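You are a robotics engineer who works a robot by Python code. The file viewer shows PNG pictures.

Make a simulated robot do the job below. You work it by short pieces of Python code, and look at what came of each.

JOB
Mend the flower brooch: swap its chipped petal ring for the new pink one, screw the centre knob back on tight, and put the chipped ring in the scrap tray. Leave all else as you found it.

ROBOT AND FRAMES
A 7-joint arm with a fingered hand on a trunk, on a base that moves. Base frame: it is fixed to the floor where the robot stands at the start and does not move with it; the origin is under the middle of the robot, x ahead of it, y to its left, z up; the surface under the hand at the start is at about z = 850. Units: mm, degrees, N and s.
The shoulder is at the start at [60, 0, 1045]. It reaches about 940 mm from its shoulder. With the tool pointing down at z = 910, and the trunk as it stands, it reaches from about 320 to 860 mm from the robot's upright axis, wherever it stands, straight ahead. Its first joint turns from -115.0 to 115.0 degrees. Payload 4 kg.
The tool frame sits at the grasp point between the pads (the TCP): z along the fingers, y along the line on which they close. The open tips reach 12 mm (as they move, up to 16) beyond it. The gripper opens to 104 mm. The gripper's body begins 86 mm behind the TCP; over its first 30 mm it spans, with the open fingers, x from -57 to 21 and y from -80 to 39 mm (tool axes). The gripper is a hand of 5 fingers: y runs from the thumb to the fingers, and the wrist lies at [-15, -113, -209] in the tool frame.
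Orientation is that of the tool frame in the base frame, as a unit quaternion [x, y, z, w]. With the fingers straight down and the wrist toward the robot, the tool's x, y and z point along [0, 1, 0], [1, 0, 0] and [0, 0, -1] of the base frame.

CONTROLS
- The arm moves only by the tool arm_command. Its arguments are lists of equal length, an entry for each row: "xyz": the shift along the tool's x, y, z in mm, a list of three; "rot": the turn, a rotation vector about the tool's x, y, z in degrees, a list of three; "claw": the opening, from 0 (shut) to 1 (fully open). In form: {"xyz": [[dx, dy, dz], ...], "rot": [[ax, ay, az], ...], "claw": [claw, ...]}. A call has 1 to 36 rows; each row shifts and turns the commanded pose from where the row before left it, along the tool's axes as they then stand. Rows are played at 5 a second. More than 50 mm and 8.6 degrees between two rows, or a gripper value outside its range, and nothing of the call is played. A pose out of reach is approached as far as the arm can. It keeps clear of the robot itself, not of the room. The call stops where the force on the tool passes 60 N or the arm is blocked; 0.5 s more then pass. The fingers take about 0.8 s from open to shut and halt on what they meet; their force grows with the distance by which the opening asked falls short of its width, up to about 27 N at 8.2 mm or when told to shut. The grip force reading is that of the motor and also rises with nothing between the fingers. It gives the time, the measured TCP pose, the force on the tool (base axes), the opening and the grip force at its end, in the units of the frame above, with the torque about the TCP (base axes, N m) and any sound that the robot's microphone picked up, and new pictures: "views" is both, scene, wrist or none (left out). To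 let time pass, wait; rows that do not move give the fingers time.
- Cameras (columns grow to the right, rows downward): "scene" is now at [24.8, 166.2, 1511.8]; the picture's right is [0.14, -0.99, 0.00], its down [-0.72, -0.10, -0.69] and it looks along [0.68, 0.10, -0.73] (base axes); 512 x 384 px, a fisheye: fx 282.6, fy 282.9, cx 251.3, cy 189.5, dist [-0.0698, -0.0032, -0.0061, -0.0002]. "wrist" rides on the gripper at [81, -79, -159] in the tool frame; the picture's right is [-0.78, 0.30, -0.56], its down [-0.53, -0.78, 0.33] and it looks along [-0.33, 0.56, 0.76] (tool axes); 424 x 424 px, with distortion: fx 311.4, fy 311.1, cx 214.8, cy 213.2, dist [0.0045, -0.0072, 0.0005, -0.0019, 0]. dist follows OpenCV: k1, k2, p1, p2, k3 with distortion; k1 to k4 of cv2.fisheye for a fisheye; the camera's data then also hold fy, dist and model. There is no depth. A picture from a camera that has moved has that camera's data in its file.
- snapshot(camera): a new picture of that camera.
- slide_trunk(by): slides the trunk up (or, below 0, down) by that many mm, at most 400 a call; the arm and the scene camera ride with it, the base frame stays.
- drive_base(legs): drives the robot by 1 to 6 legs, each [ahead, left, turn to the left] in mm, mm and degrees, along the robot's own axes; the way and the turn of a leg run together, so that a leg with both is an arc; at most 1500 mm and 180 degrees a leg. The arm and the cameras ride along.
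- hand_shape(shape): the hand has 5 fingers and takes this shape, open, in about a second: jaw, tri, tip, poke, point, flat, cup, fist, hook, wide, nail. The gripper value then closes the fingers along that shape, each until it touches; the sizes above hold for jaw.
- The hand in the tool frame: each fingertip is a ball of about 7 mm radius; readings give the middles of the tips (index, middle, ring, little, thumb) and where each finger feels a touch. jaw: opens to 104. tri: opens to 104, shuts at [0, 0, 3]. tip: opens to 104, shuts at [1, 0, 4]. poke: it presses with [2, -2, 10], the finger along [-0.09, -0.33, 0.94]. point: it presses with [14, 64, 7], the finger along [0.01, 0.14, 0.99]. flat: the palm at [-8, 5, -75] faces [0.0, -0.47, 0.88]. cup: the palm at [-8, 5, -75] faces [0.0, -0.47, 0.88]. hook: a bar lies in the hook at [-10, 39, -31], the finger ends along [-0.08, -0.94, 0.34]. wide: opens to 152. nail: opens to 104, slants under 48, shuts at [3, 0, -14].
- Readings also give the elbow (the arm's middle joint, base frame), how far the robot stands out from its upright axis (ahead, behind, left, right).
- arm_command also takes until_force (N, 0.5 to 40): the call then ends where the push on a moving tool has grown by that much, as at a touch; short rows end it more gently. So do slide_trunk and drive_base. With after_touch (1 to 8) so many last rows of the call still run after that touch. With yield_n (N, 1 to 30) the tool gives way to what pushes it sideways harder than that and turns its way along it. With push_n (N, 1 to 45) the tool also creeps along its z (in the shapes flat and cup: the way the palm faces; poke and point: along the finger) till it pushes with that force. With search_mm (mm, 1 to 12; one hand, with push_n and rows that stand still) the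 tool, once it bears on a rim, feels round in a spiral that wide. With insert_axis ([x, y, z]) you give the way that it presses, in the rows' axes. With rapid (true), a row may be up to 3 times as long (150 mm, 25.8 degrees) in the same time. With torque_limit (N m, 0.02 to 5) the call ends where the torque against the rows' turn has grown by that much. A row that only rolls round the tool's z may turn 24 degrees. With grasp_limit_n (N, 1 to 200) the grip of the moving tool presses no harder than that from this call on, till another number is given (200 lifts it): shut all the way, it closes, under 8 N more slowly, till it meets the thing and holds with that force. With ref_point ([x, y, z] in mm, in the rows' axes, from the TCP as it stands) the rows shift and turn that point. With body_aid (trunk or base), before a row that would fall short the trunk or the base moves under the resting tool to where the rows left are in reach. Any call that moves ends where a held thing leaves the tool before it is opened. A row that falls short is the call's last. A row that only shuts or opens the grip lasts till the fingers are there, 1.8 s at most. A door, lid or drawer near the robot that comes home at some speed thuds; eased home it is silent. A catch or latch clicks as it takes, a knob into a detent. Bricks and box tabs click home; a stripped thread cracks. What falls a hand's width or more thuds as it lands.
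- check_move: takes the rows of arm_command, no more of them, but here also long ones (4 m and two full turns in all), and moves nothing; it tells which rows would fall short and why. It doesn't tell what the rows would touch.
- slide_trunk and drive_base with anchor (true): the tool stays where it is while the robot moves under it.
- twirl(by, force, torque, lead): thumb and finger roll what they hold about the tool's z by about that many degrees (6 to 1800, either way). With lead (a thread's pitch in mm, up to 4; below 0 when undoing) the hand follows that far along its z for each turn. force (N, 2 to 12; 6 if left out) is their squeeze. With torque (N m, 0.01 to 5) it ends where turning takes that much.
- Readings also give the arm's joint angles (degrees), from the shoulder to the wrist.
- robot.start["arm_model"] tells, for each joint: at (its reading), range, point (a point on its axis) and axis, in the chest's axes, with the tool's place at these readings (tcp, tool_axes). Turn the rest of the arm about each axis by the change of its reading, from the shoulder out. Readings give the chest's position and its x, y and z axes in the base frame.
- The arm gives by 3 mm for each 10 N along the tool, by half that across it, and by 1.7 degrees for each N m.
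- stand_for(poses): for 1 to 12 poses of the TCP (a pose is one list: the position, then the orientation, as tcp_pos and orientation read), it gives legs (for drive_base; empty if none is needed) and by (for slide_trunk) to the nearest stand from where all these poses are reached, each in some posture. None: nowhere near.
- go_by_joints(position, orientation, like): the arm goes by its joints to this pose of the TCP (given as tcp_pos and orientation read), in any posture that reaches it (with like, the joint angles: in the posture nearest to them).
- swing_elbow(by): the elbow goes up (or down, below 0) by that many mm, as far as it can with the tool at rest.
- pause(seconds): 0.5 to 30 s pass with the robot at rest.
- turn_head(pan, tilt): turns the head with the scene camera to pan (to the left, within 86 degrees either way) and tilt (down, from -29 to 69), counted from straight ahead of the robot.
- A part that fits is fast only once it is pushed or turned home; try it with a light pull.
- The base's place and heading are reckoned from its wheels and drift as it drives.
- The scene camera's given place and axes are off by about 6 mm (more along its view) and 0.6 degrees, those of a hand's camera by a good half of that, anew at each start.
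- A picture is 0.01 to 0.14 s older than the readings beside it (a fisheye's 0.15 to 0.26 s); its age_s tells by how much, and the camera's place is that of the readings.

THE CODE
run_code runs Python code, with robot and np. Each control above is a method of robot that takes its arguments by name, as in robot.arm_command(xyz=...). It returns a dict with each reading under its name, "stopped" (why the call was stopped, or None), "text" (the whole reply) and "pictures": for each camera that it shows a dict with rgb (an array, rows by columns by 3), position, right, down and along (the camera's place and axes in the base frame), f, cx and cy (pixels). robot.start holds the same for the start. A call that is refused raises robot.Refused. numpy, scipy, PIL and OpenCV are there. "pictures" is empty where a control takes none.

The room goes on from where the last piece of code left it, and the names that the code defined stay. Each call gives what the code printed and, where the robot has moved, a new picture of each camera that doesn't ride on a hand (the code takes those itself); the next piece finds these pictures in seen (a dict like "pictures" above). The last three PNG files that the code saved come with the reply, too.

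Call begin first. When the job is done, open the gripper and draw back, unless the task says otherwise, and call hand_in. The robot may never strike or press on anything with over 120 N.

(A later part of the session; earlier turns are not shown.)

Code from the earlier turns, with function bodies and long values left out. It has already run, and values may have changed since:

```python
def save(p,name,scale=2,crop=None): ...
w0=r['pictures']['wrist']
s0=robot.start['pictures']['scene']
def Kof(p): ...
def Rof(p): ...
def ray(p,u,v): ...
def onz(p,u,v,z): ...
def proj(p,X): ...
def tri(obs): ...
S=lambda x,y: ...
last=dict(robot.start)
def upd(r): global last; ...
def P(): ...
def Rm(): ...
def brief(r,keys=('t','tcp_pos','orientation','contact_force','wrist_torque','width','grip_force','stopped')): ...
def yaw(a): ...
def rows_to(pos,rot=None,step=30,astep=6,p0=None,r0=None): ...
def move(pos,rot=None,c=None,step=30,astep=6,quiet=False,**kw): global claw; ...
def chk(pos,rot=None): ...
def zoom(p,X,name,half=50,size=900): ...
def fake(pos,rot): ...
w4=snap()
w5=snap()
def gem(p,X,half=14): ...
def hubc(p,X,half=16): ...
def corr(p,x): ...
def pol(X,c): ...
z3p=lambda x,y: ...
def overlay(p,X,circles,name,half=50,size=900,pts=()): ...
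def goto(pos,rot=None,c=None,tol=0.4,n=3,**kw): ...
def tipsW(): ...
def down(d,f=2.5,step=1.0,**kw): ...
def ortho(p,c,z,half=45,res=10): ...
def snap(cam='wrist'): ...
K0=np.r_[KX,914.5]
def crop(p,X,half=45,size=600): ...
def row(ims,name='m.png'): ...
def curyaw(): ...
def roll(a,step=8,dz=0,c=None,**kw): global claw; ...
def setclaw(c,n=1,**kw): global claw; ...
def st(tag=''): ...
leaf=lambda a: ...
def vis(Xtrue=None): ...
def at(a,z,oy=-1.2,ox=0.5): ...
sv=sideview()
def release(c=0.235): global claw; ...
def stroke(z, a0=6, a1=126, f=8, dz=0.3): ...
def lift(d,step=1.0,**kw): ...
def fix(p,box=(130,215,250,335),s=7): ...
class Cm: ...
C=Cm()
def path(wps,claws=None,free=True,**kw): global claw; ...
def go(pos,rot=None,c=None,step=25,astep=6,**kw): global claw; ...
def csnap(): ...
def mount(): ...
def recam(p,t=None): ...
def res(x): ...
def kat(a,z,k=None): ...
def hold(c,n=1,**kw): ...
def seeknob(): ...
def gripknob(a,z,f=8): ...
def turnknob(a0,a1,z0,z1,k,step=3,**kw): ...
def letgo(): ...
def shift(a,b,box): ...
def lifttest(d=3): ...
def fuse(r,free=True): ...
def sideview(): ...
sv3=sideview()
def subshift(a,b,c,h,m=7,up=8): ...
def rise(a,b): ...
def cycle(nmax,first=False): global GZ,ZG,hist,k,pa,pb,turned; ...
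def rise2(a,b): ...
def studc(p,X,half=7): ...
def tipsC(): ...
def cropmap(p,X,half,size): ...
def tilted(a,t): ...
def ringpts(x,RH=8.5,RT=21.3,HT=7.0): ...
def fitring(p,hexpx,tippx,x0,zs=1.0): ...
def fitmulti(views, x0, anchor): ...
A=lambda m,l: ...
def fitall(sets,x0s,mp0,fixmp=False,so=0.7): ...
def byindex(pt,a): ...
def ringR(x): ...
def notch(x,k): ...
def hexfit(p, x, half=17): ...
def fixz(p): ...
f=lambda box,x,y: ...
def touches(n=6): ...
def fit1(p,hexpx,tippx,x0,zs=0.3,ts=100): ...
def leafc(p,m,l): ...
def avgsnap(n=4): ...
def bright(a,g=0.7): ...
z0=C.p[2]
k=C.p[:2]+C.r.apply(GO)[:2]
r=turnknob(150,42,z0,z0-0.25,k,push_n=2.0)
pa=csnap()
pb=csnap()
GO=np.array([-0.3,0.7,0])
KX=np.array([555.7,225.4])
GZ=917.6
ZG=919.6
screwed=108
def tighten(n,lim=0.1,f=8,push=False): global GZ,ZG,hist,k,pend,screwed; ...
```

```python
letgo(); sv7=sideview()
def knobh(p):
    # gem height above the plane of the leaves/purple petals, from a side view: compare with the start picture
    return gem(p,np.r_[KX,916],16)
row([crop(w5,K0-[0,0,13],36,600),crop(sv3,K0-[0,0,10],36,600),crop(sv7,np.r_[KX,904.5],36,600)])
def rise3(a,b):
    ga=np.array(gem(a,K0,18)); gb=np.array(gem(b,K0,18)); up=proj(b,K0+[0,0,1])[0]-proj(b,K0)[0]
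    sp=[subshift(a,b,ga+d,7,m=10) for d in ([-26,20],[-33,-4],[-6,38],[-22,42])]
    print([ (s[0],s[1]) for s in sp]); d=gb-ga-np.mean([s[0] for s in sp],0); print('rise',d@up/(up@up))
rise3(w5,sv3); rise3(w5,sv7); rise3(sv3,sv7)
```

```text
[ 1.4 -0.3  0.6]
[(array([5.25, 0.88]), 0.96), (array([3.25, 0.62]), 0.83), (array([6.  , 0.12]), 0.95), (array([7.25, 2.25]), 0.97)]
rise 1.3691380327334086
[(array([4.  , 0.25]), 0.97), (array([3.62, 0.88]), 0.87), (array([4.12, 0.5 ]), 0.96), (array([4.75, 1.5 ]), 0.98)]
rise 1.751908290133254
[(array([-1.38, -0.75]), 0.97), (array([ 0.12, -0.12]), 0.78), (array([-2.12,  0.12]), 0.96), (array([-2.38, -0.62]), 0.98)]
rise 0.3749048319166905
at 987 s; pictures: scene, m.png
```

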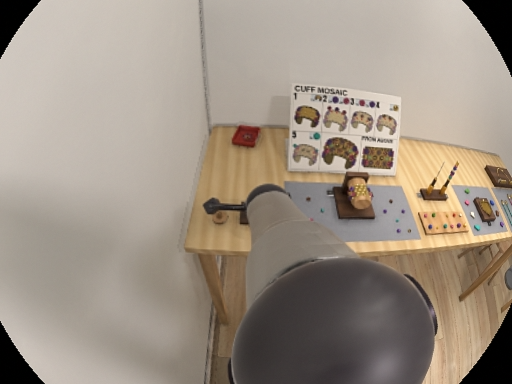

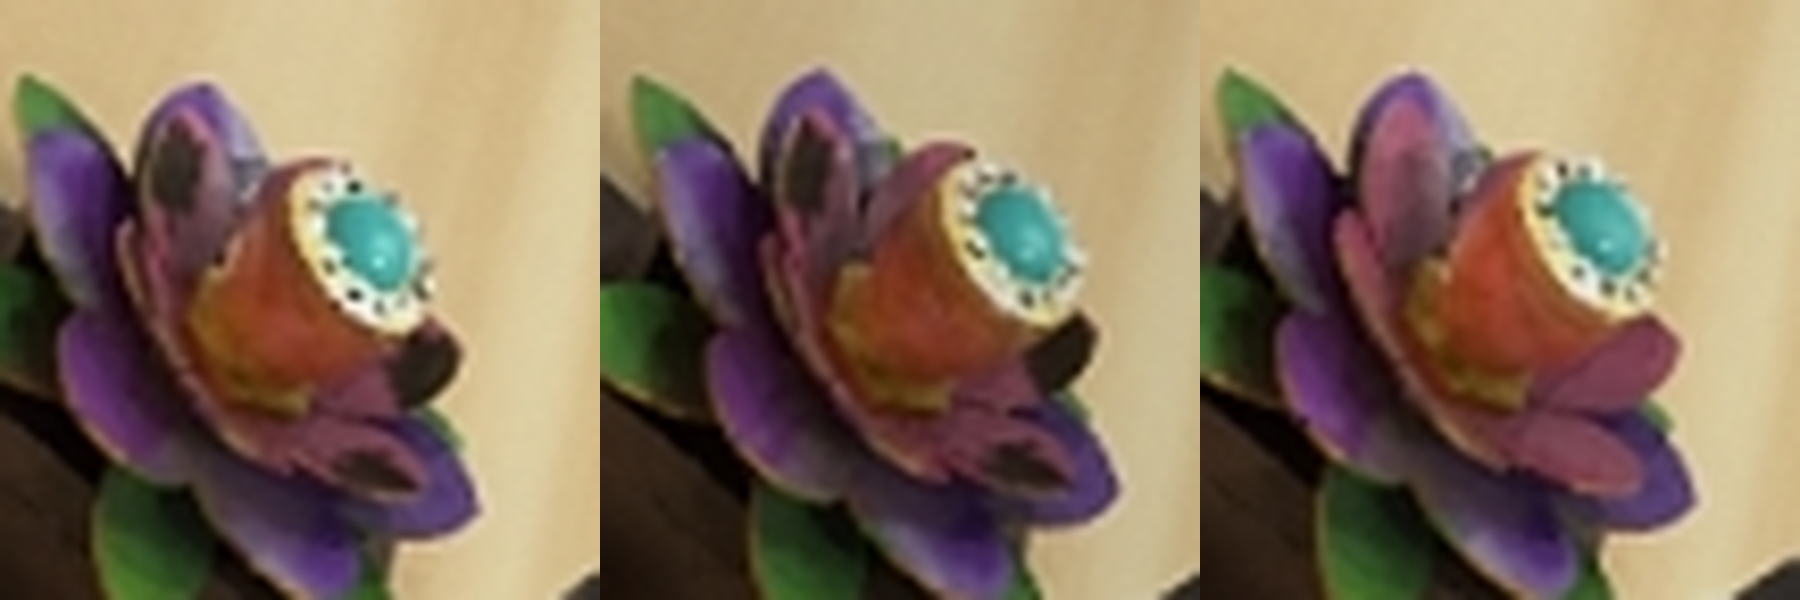

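```python
def tighten(n,lim=0.1,f=8,first=False):
    global screwed,GZ,ZG,k,hist,pend
    hist=[]
    for i in range(n):
        if not(first and i==0): letgo()
        go(kat(100,934),yaw(100),astep=8); go(kat(150,931),yaw(150),astep=8)
        k,p0=gripknob(150,ZG,f); hist.append(p0)
        r=turnknob(150,42,ZG,ZG-0.35,k,torque_limit=lim); st('turned'); pend=csnap()
        screwed+=150-curyaw(); GZ=max(GZ-0.24,914.6); ZG=max(ZG-0.15,918.0); print('== total',round(screwed))
        if r['stopped']: break
    row([fix(q,s=4) for q in hist[-4:]],'a.png'); row([fix(pend)])
GZ=916.4; ZG=918.7
go(kat(60,945),yaw(60))
tighten(5,first=True)
```

```text
knob seen at [556.04 225.47]
  low [555.79 224.71] read-cmd [ 0.31  0.66 -0.9 ]
shut t 997.3 p [557.  225.4 917.5] yaw 150.0 F [0.8, -1.0, 0.2] T [0.0, -0.02, 0.01] w 6.6 g 6.2 tips [9.3, 11.1, 3.8] [0.2, -12.4, 2.3] touch [[4.5, 7.6, 4.4], [-4.6, 6.9, 4.1], [0.7, -7.1, 2.8]]  
turned t 1005.0 p [555.4 225.8 919.3] yaw 42.1 F [-0.8, 0.3, 0.2] T [0.02, 0.0, 0.0] w 5.7 g 5.4 tips [7.8, 11.6, 3.9] [-1.6, -13.0, 3.3] touch [[5.8, 7.3, 4.6], [-6.2, 6.7, 4.5], [-1.3, -6.6, 4.4]]  
== total 648
knob seen at [555.53 226.12]
  low [555.47 225.94] read-cmd [-0.24 -0.4  -0.85]
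shut t 1016.5 p [555.4 225.1 917.4] yaw 150.1 F [-1.4, 0.3, 1.2] T [0.0, -0.02, 0.01] w 7.4 g 8.0 tips [9.1, 8.5, 4.1] [0.2, -13.6, 3.1] touch [[5.2, 6.2, 4.8], [-6.1, 6.2, 4.0], [-0.6, -7.7, 2.3]]  
turned t 1024.2 p [556.7 226.  918.5] yaw 42.1 F [-0.8, 0.9, -0.1] T [-0.02, 0.04, 0.01] w 8.1 g 5.6 tips [9.1, 8.5, 4.1] [1.0, -14.0, 3.3] touch [[4.8, 4.9, 3.8], [-5.9, 5.8, 3.5], [-0.1, -8.6, 2.4]]  
== total 755
knob seen at [555.29 224.67]
  low [555.23 224.55] read-cmd [-0.07 -0.18  0.1 ]
shut t 1035.9 p [556.  224.  918.3] yaw 150.0 F [-0.3, 0.1, 0.0] T [0.03, -0.01, 0.02] w 10.1 g 6.5 tips [8.7, 10.3, 3.6] [-0.4, -13.8, 2.4] touch [[5.5, 5.9, 3.4], [-5.6, 7.3, 4.9], [-0.1, -8.6, 2.4]]  
turned t 1043.8 p [555.9 224.2 918.5] yaw 41.8 F [-1.1, 0.3, 0.1] T [0.04, 0.01, 0.02] w 9.3 g 6.3 tips [10.3, 9.8, 4.1] [1.1, -12.4, 3.2] touch [[5.8, 6.0, 4.1], [-4.1, 8.3, 2.8], [-0.7, -8.0, 2.5]]  
== total 864
knob seen at [555.23 224.83]
  low [555.8  225.38] read-cmd [-0.32  1.01  0.35]
shut t 1055.4 p [555.6 225.6 918.8] yaw 150.1 F [-1.5, -1.2, -0.6] T [0.02, 0.02, 0.01] w 8.7 g 8.3 tips [7.8, 9.4, 3.6] [0.0, -14.1, 3.0] touch [[5.7, 6.0, 4.7], [-6.0, 7.3, 4.1], [0.4, -7.7, 3.0]]  
turned t 1063.1 p [556.8 225.8 918.6] yaw 42.1 F [0.1, 1.1, -0.5] T [0.0, 0.03, 0.04] w 8.6 g 6.8 tips [9.7, 8.7, 3.5] [0.5, -13.3, 3.0] touch [[4.6, 6.3, 4.5], [-6.2, 5.6, 4.3], [0.1, -7.8, 2.2]]  
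== total 971
knob seen at [555.52 224.86]
  low [555.52 224.5 ] read-cmd [ 0.47 -1.41  1.  ]
shut t 1074.6 p [556.6 222.9 918.8] yaw 150.0 F [-1.0, 0.2, 1.1] T [-0.03, -0.05, 0.0] w 6.8 g 5.6 tips [8.5, 10.8, 3.7] [0.2, -13.9, 2.9] touch [[6.0, 6.1, 3.9], [-5.8, 6.1, 4.9], [1.0, -7.7, 4.1]]  
turned t 1082.4 p [557.  225.3 918.7] yaw 42.2 F [-0.7, 0.5, 0.5] T [0.02, 0.0, 0.05] w 6.9 g 7.8 tips [9.0, 8.9, 3.9] [0.7, -13.2, 2.4] touch [[6.1, 6.0, 3.7], [-5.9, 7.3, 4.0], [-0.6, -7.1, 2.6]]  
== total 1079
at 1082 s; pictures: scene, a.png, m.png
```

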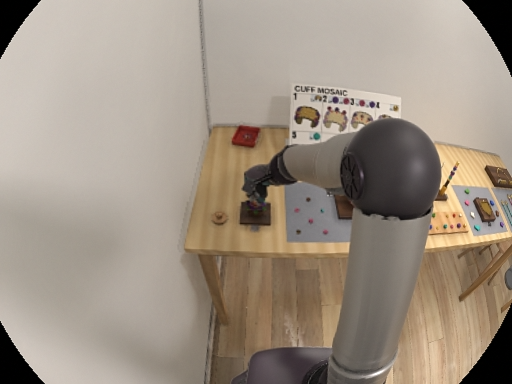

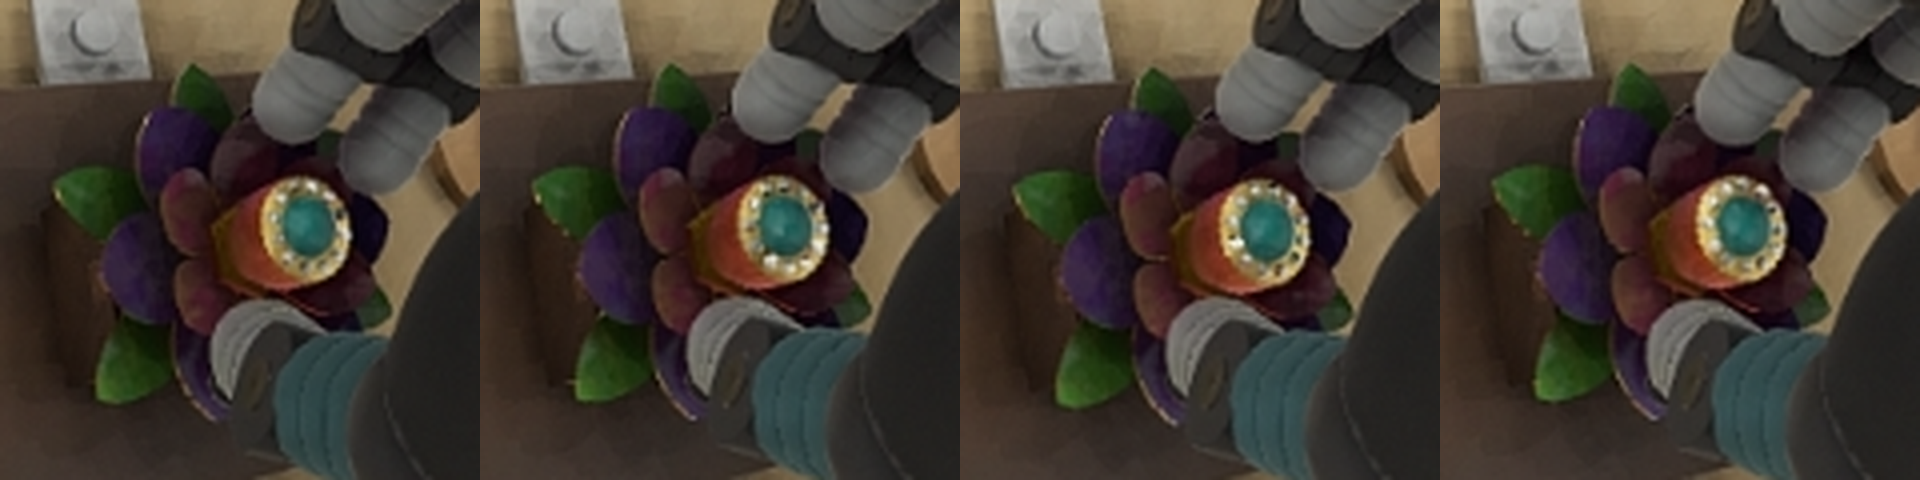

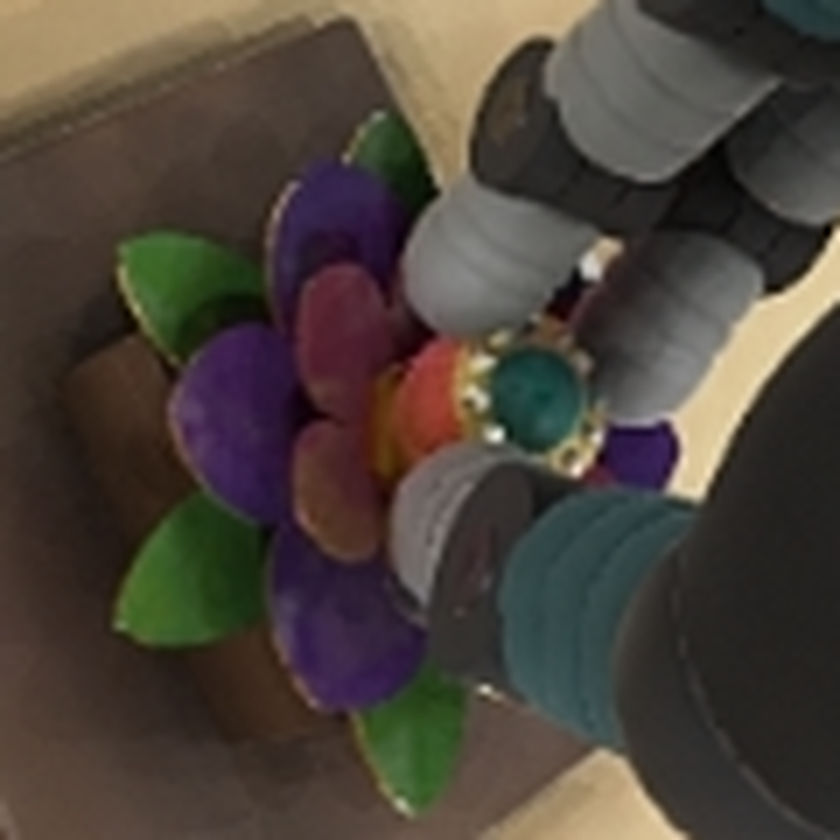

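```python
def meanFT(n=5):
    F=[];T=[]
    for i in range(n):
        upd(robot.pause(seconds=0.5)); F.append(last['contact_force']); T.append(last['wrist_torque'])
    return np.mean(F,0),np.mean(T,0)
def segstroke(f=8,lim=0.1,stopT=0.06,seg=27,amax=108,press=0.5,first=False):
    global screwed,k,PS
    if not first: letgo()
    go(kat(100,934),yaw(100),astep=8); go(kat(150,931),yaw(150),astep=8)
    k,p0=gripknob(150,ZG,f)
    z=ZG-press; go(kat(150,z,k),step=0.3,free=False)
    F0,T0=meanFT(); print('start',F0,np.round(T0*1000)); a=150; PS=[csnap()]
    while a>150-amax+0.1:
        r=turnknob(a,a-seg,z,z-0.06,k,step=2.5,torque_limit=lim); z-=0.06
        screwed+=a-curyaw(); a-=seg
        F,T=meanFT(); PS.append(csnap()); print('yaw %.1f'%curyaw(),'total',round(screwed),F,'T mNm',np.round(T*1000),'g',last['grip_force'],r['stopped'] or '',[l for l in r['text'].split('\n') if 'sound' in l])
        if r['stopped'] or abs(T[2])>stopT: return False
    return True
for i in range(2):
    if not segstroke(): break
row([fix(q,(140,225,245,330),4) for q in PS[-4:]])
```

```text
knob seen at [555.51 226.03]
  low [555.11 225.05] read-cmd [-0.22 -1.03  0.7 ]
shut t 1093.8 p [555.7 224.2 918.4] yaw 149.8 F [0.0, -0.7, 0.8] T [0.01, -0.03, 0.03] w 10.0 g 6.5 tips [9.5, 9.9, 3.5] [-0.6, -12.9, 3.4] touch [[4.9, 6.6, 3.8], [-6.1, 6.9, 3.6], [0.0, -8.4, 3.9]]  
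start [-1.14  0.14  0.94] [ 4. 22. -0.]
yaw 123.2 total 1106 [-0.64 -0.64  0.5 ] T mNm [-12.  20.  10.] g 5.6  []
yaw 96.4 total 1132 [-0.46 -0.66  0.66] T mNm [-6. 14. -2.] g 5.3  []
yaw 69.6 total 1159 [-1.04 -0.8   1.24] T mNm [-8. 12. 24.] g 5.5  []
yaw 42.4 total 1185 [-1.12 -0.06  1.2 ] T mNm [2. 8. 4.] g 5.0  []
knob seen at [554.21 225.55]
  low [555.   226.44] read-cmd [1.69 0.7  0.8 ]
shut t 1129.9 p [556.8 225.5 918.4] yaw 150.1 F [0.1, -0.3, -0.7] T [0.03, 0.03, 0.04] w 13.0 g 5.3 tips [8.0, 12.2, 3.1] [-0.5, -12.5, 3.4] touch [[3.7, 7.0, 3.6], [-5.7, 8.0, 4.0], [-0.2, -6.4, 2.5]]  
start [ 1.12 -0.72  0.96] [ 0. -4. -6.]
yaw 123.2 total 1212 [-0.    0.26 -0.34] T mNm [14. -4. 14.] g 5.8  []
yaw 96.5 total 1238 [-0.4   0.24 -0.14] T mNm [26. 18. 16.] g 5.4  []
yaw 69.5 total 1265 [-0.08  0.06  0.56] T mNm [20. 18.  6.] g 7.8  []
yaw 42.6 total 1291 [-0.16 -0.04  0.02] T mNm [10.  4. 40.] g 7.9  []
at 1155 s; pictures: scene, m.png
```

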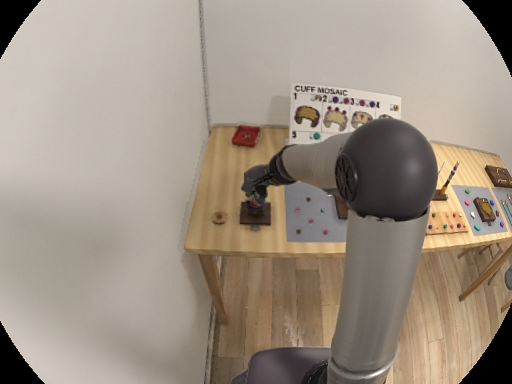

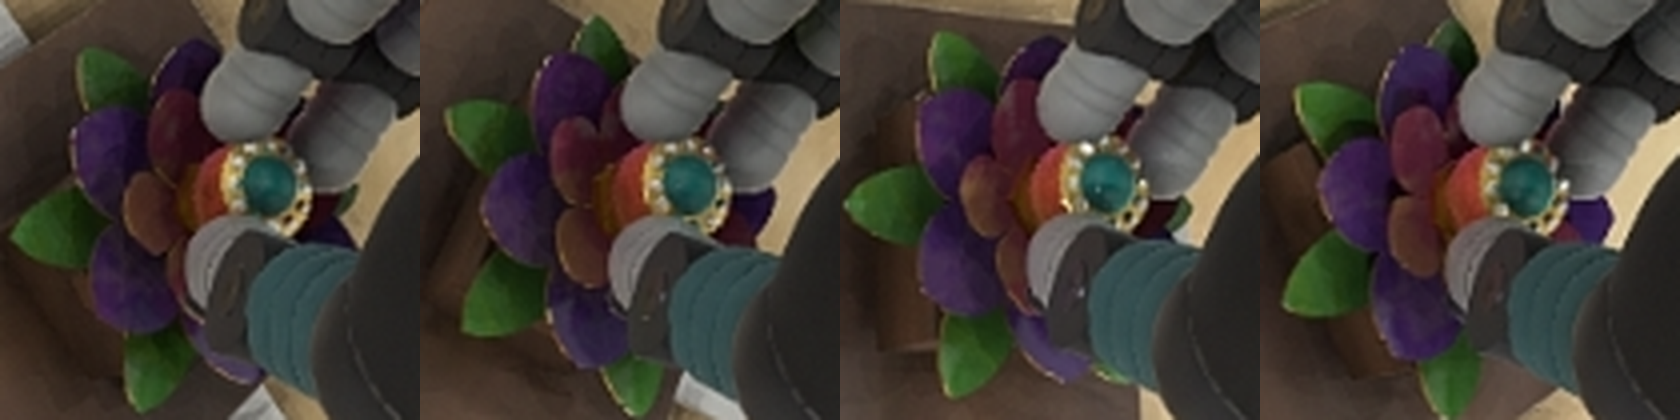

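```python
segstroke(f=9,lim=0.12,stopT=0.075,seg=9,amax=54)
row([fix(q,(180,245,232,297),5) for q in PS[-7:]],'a.png')
row([fix(q,(130,215,250,335),5) for q in (PS[0],PS[-1])])
```

```text
knob seen at [554.73 225.48]
  low [555.1 225. ] read-cmd [ 1.13 -1.25 -1.3 ]
shut t 1166.1 p [556.7 223.6 916.7] yaw 150.3 F [0.2, 0.3, 0.1] T [-0.04, -0.01, -0.01] w 6.0 g 8.7 tips [9.3, 10.3, 4.1] [-0.3, -11.7, 3.0] touch [[5.3, 7.3, 4.4], [-5.3, 7.3, 3.6], [0.0, -7.8, 4.5]]  
start [ 1.22 -0.84  1.26] [ 14. -30.  10.]
yaw 141.4 total 1300 [ 0.22 -0.7  -0.22] T mNm [-20. -16.  30.] g 8.9  []
yaw 132.1 total 1308 [ 0.26 -0.54  0.18] T mNm [-2.  0. 32.] g 9.3  []
yaw 123.4 total 1317 [-0.1  -1.74  0.04] T mNm [-32. -10.  36.] g 9.5  []
yaw 114.5 total 1326 [-1.28 -0.58  1.38] T mNm [16.  4. 40.] g 9.2  []
yaw 105.3 total 1334 [-0.56  0.08 -0.16] T mNm [-12.  -4.  30.] g 9.1  []
yaw 96.4 total 1343 [-1.88 -0.22  2.04] T mNm [16.  8. 48.] g 9.1  []
at 1193 s; pictures: scene, a.png, m.png
```

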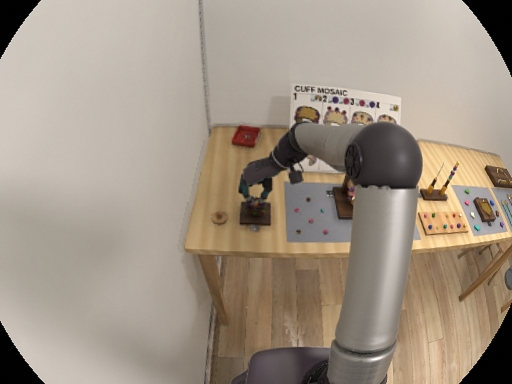

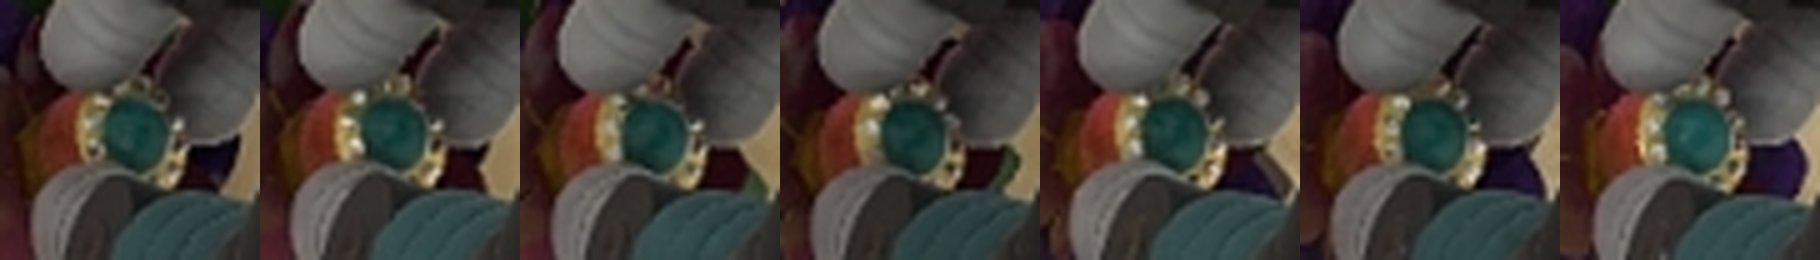

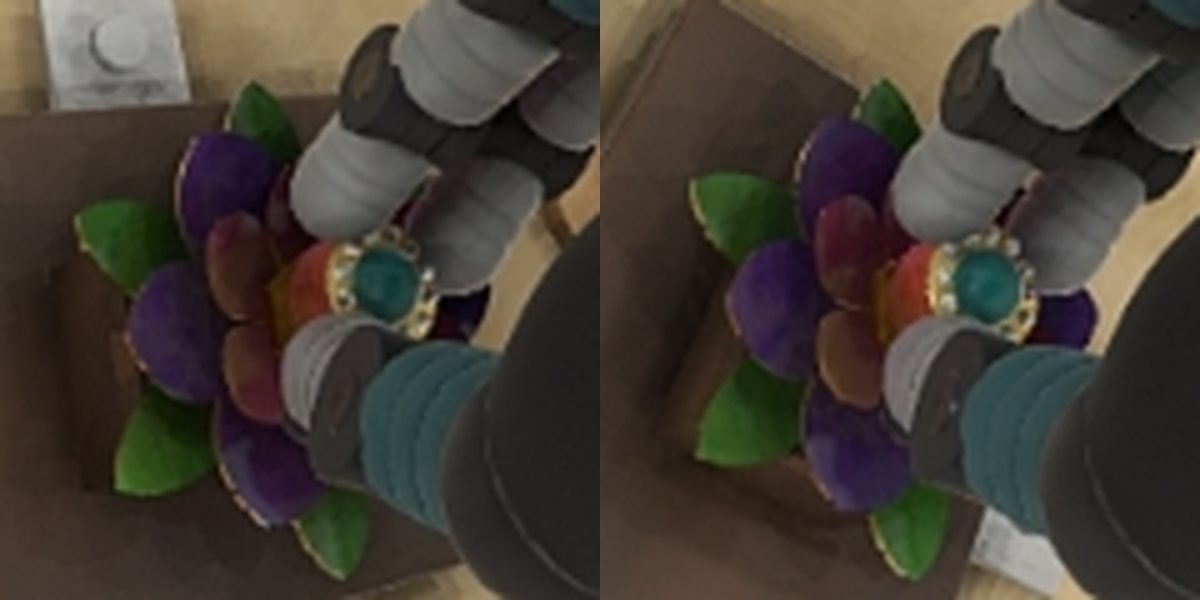

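```python
def more(a0,a1,seg=9,lim=0.12,stopT=0.1):
    global screwed,PS
    a=a0; z=C.p[2]; PS=[csnap()]
    while a>a1+0.1:
        y0=curyaw(); r=turnknob(a,a-seg,z,z-0.02,k,step=2.5,torque_limit=lim); z-=0.02
        screwed+=y0-curyaw(); a-=seg
        F,T=meanFT(); PS.append(csnap()); print('yaw %.1f'%curyaw(),'total',round(screwed),F,'T mNm',np.round(T*1000),'g',last['grip_force'],r['stopped'] or '',[l for l in r['text'].split('\n') if 'sound' in l])
        if r['stopped'] or abs(T[2])>stopT: break
    row([fix(q,(180,245,232,297),5) for q in PS[-7:]],'a.png')
    row([fix(q,(130,215,250,335),5) for q in (PS[0],PS[-1])])
more(96,42)
```

```text
yaw 87.4 total 1352 [-0.86 -0.04  0.38] T mNm [-4. 12. 58.] g 9.0  []
yaw 78.3 total 1360 [-1.02  0.7   0.14] T mNm [-2. 32. 64.] g 9.0  []
yaw 69.1 total 1370 [-0.46  0.28  0.56] T mNm [  6. -26.  58.] g 8.8  []
yaw 60.5 total 1378 [-2.42  1.24  2.6 ] T mNm [-10.   8.  54.] g 8.7  []
yaw 51.4 total 1387 [-1.86  1.3   1.86] T mNm [24. -6. 74.] g 8.8  []
yaw 42.6 total 1396 [-1.36  2.7   0.42] T mNm [14. 28. 84.] g 8.8  []
at 1216 s; pictures: scene, a.png, m.png
```

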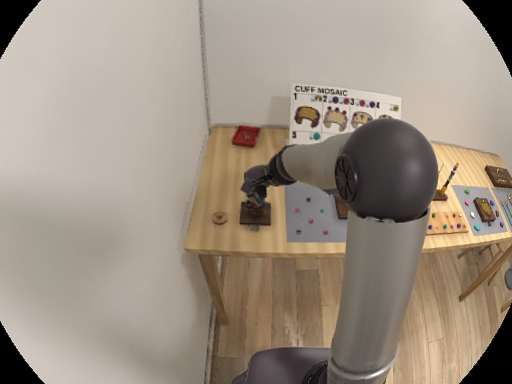

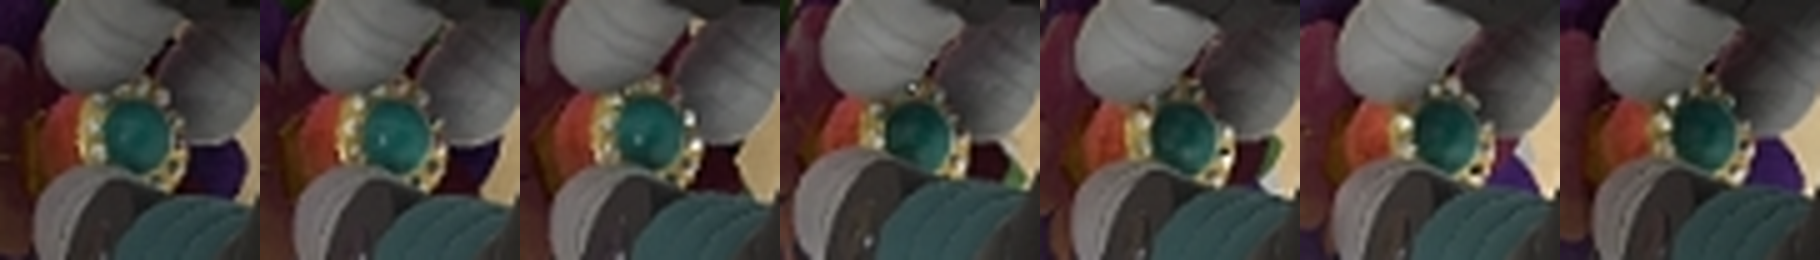

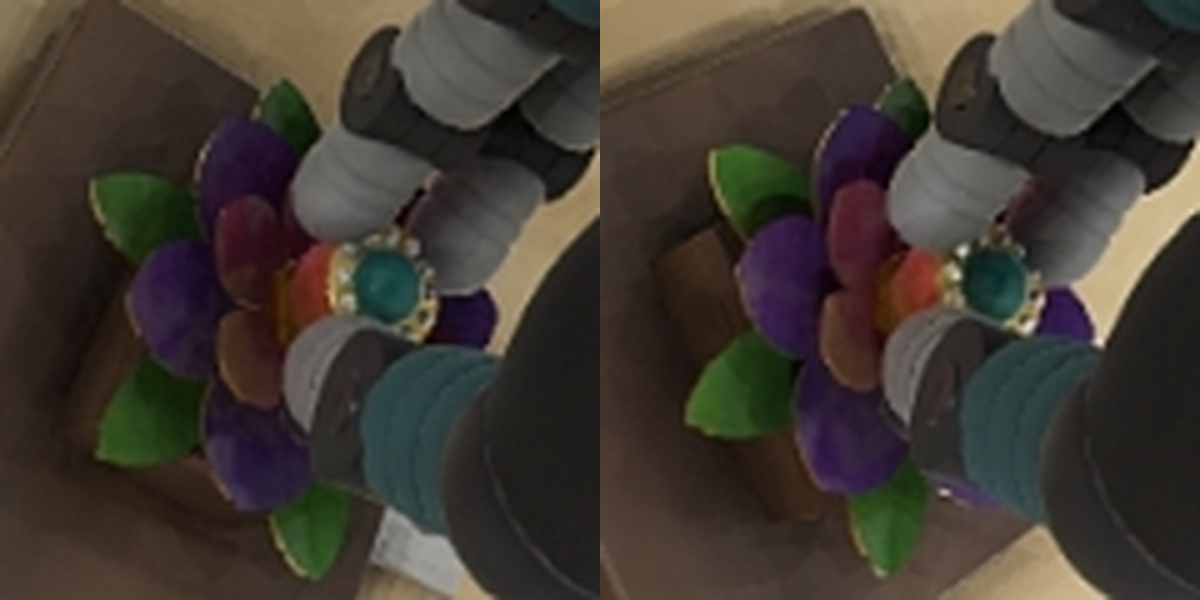

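```python
segstroke(f=13,lim=0.2,stopT=0.135,seg=9,amax=54,press=0.7)
row([fix(q,(180,245,232,297),5) for q in PS[-7:]],'a.png')
row([fix(q,(130,215,250,335),5) for q in (PS[0],PS[-1])])
```

```text
knob seen at [555.53 225.81]
  low [555.57 225.53] read-cmd [ 0.96 -1.28  0.8 ]
shut t 1227.1 p [557.  223.9 918.8] yaw 150.2 F [0.9, 0.7, 0.1] T [-0.05, -0.01, -0.04] w 6.1 g 9.1 tips [10.1, 10.9, 3.8] [-0.2, -11.9, 2.3] touch [[5.6, 6.9, 3.7], [-4.5, 8.0, 5.5], [0.2, -6.7, 4.1]]  
start [-0.26 -0.46  1.02] [ 14.  -4. -10.]
yaw 141.3 total 1405 [-0.44 -0.24  1.96] T mNm [22. 16. 22.] g 12.5  []
yaw 132.2 total 1413 [-0.06  0.38  0.  ] T mNm [ 18. -20.  80.] g 12.2  []
yaw 123.2 total 1422 [-0.06  0.22  2.68] T mNm [ 24.  -8. 102.] g 12.7  []
yaw 114.2 total 1431 [-1.3   0.08  2.38] T mNm [  6.   2. 100.] g 13.0  []
yaw 104.9 total 1440 [-0.38 -2.22 -0.14] T mNm [ -2.   2. 112.] g 13.1  []
yaw 96.0 total 1449 [-0.9  -2.1   0.12] T mNm [-30.  10. 120.] g 13.2  []
at 1254 s; pictures: scene, a.png, m.png
```

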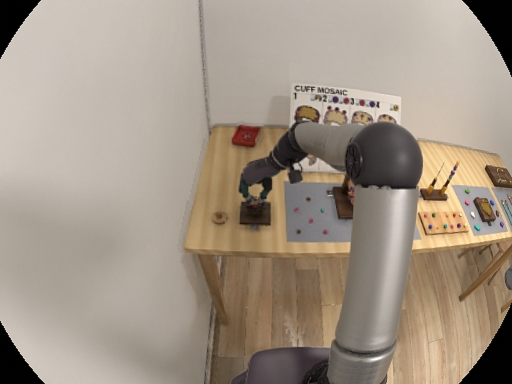

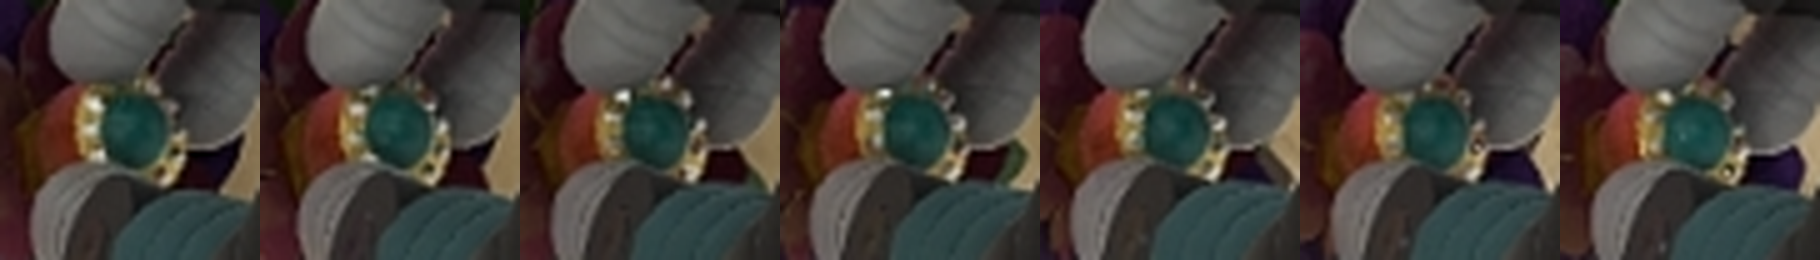

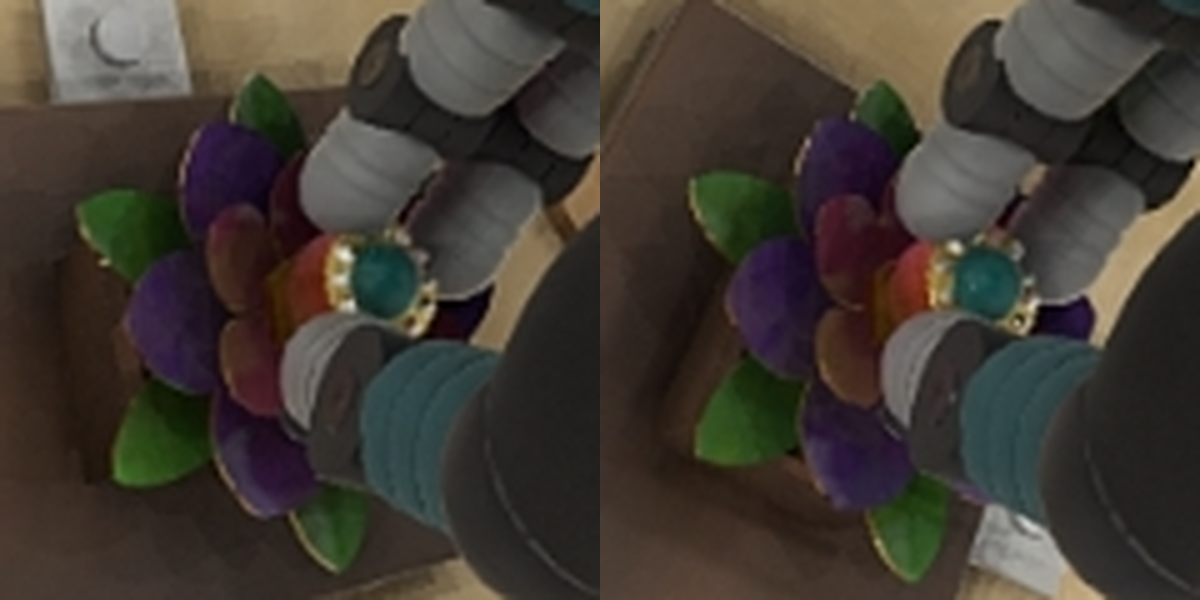

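```python
more(96,51,seg=9,lim=0.2,stopT=0.145)
```

```text
yaw 87.3 total 1457 [-0.54 -0.44 -0.2 ] T mNm [ -2.  -8. 114.] g 13.4  []
yaw 78.2 total 1466 [-0.94  0.44 -0.1 ] T mNm [ 20.  -2. 134.] g 12.5  []
yaw 69.3 total 1475 [-1.18  0.28  0.16] T mNm [ -6.   6. 134.] g 13.8  []
yaw 60.5 total 1484 [-1.02 -0.32  1.42] T mNm [ 14.   6. 148.] g 13.0  []
at 1269 s; pictures: scene, a.png, m.png
```

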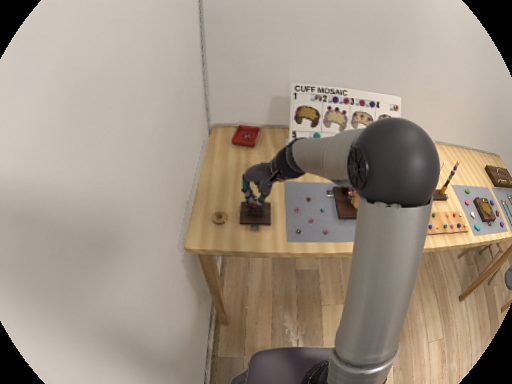

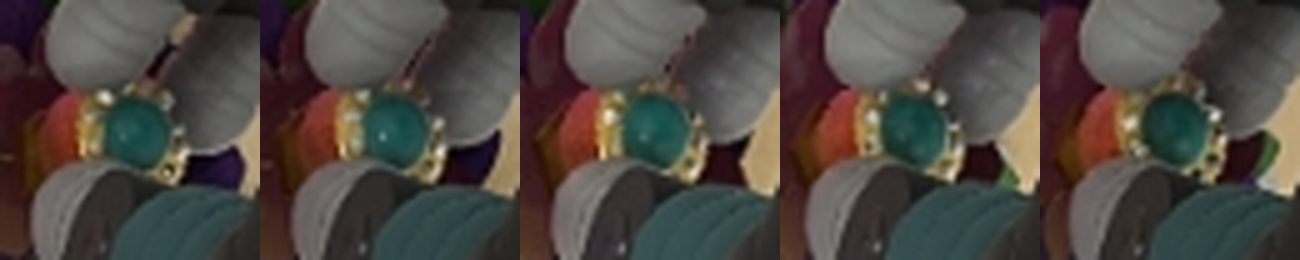

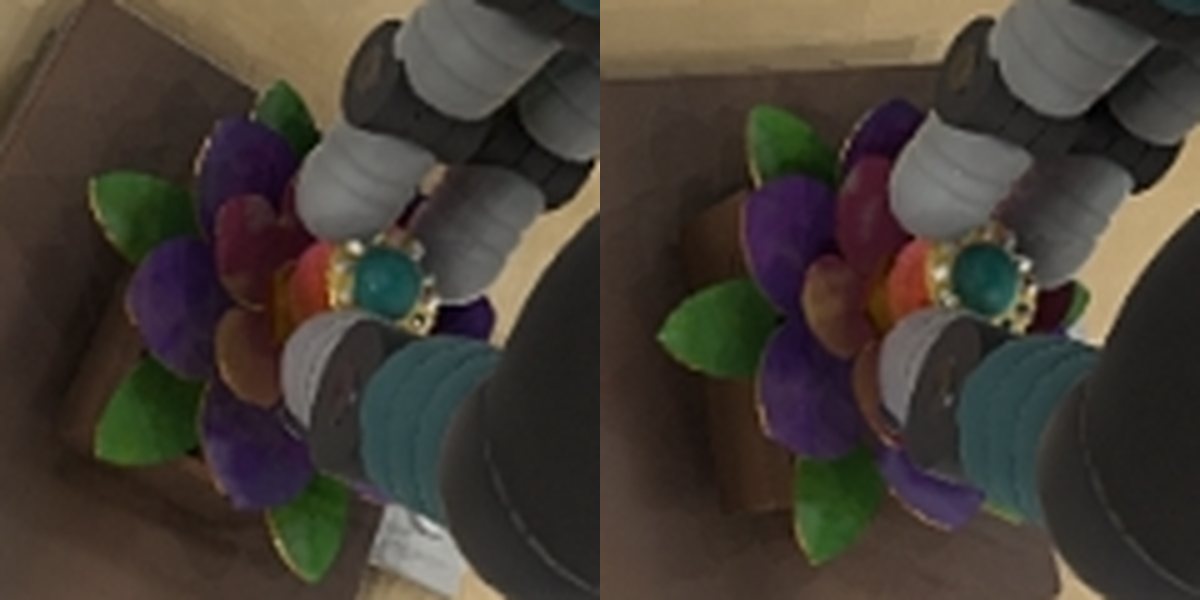

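```python
letgo(); st()
go(np.r_[KX,950]); top=csnap()
sv8=sideview()
rise3(w5,sv8); rise3(sv7,sv8); rise3(sv,sv8)
row([crop(w5,K0-[0,0,16],50,800),crop(sv8,np.r_[KX,901.5],50,800)])
row([crop(top,np.r_[KX,900],60,800)],'a.png')
```

```text
t 1273.3 p [555.5 226.1 932.7] yaw 60.0 F [-0.3, 0.1, -0.2] T [0.02, -0.03, -0.03] w 24.5 g 0.0 tips [8.2, 18.7, 3.1] [-0.3, -20.1, 2.9] touch []  
[ 0.6 -0.4  0.4]
[(array([ 1.25, -1.  ]), 0.95), (array([3.  , 0.12]), 0.85), (array([0.88, 0.62]), 0.97), (array([ 0.25, -0.12]), 0.97)]
rise 0.08812447208409142
[(array([-2.75, -0.75]), 0.95), (array([-0.5 , -0.75]), 0.84), (array([-3.62, -0.12]), 0.85), (array([-4.5, -1.5]), 0.94)]
rise -1.5733885451805665
[(array([-1.38, -3.88]), 0.93), (array([ 1.  , -3.62]), 0.67), (array([-2.62, -1.  ]), 0.93), (array([-3.62, -3.  ]), 0.94)]
rise -0.056026843092735895
at 1281 s; pictures: scene, m.png, a.png
```

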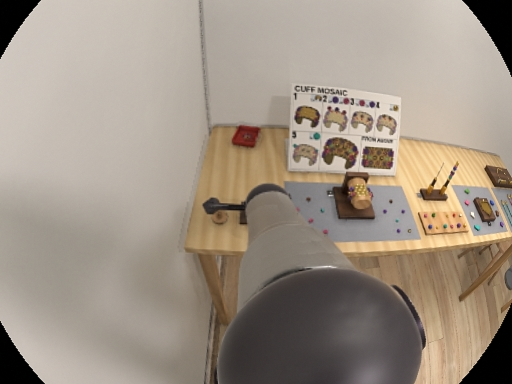

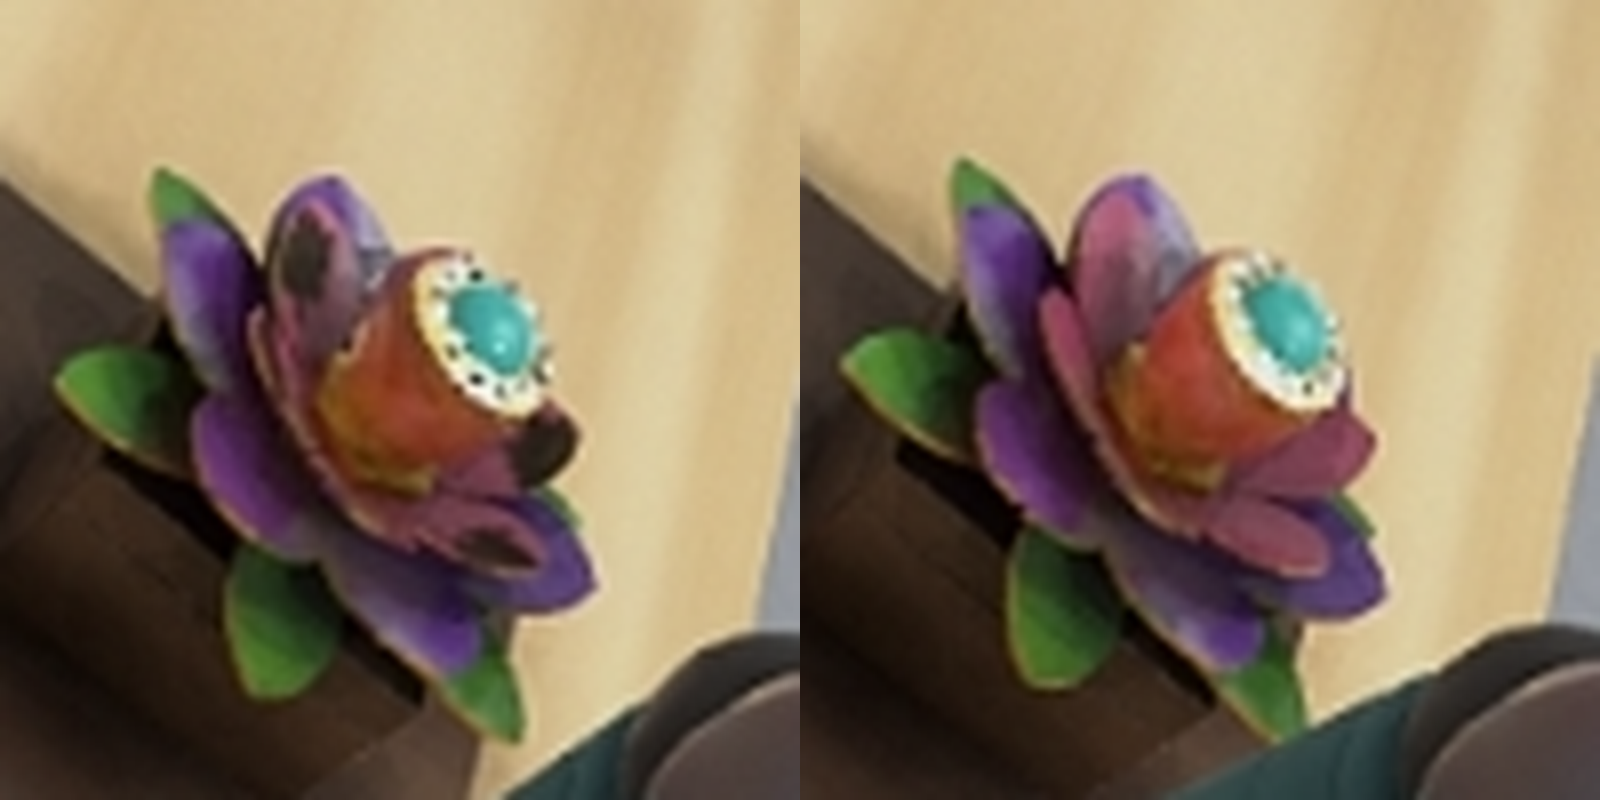

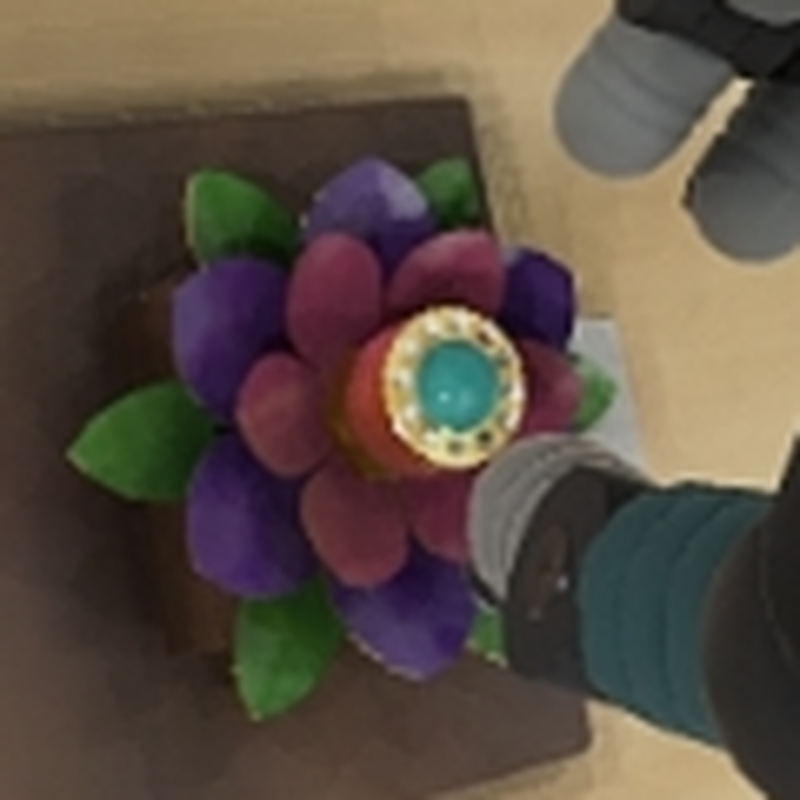

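```python
go([500,180,1050],yaw(0),step=25)
r=upd(robot.hand_shape(shape='jaw')); claw=1.0; hold(1.0,1,grasp_limit_n=200)
go([533,155,1099],yaw(0)); st()
wf=csnap(); row([fix(w0,(0,0,424,424),2),fix(wf,(0,0,424,424),2)],'a.png')
go([480,230,990],yaw(20)); wg=csnap(); row([fix(w4,(0,0,424,424),2),fix(wg,(0,0,424,424),2)],'b.png')
go([450,120,1090],yaw(0)); st()
sf=snap('scene'); row([fix(s0,(170,70,430,270),3),fix(sf,(170,70,430,270),3)])
```

```text
t 1286.2 p [ 532.3  155.5 1098.5] yaw -0.2 F [0.3, 0.3, -1.2] T [0.01, 0.0, -0.02] w 96.8 g 0.0 tips [5.9, 58.2, 2.1] [-0.1, -59.1, 1.4] touch []  
 t 1294.6 p [ 449.3  119.4 1090.4] yaw 0.1 F [-0.2, 0.8, 0.6] T [0.02, -0.02, -0.02] w 96.8 g 0.0 tips [5.9, 58.2, 2.1] [-0.1, -59.1, 1.4] touch []
at 1295 s; pictures: scene, a.png, b.png, m.png
```

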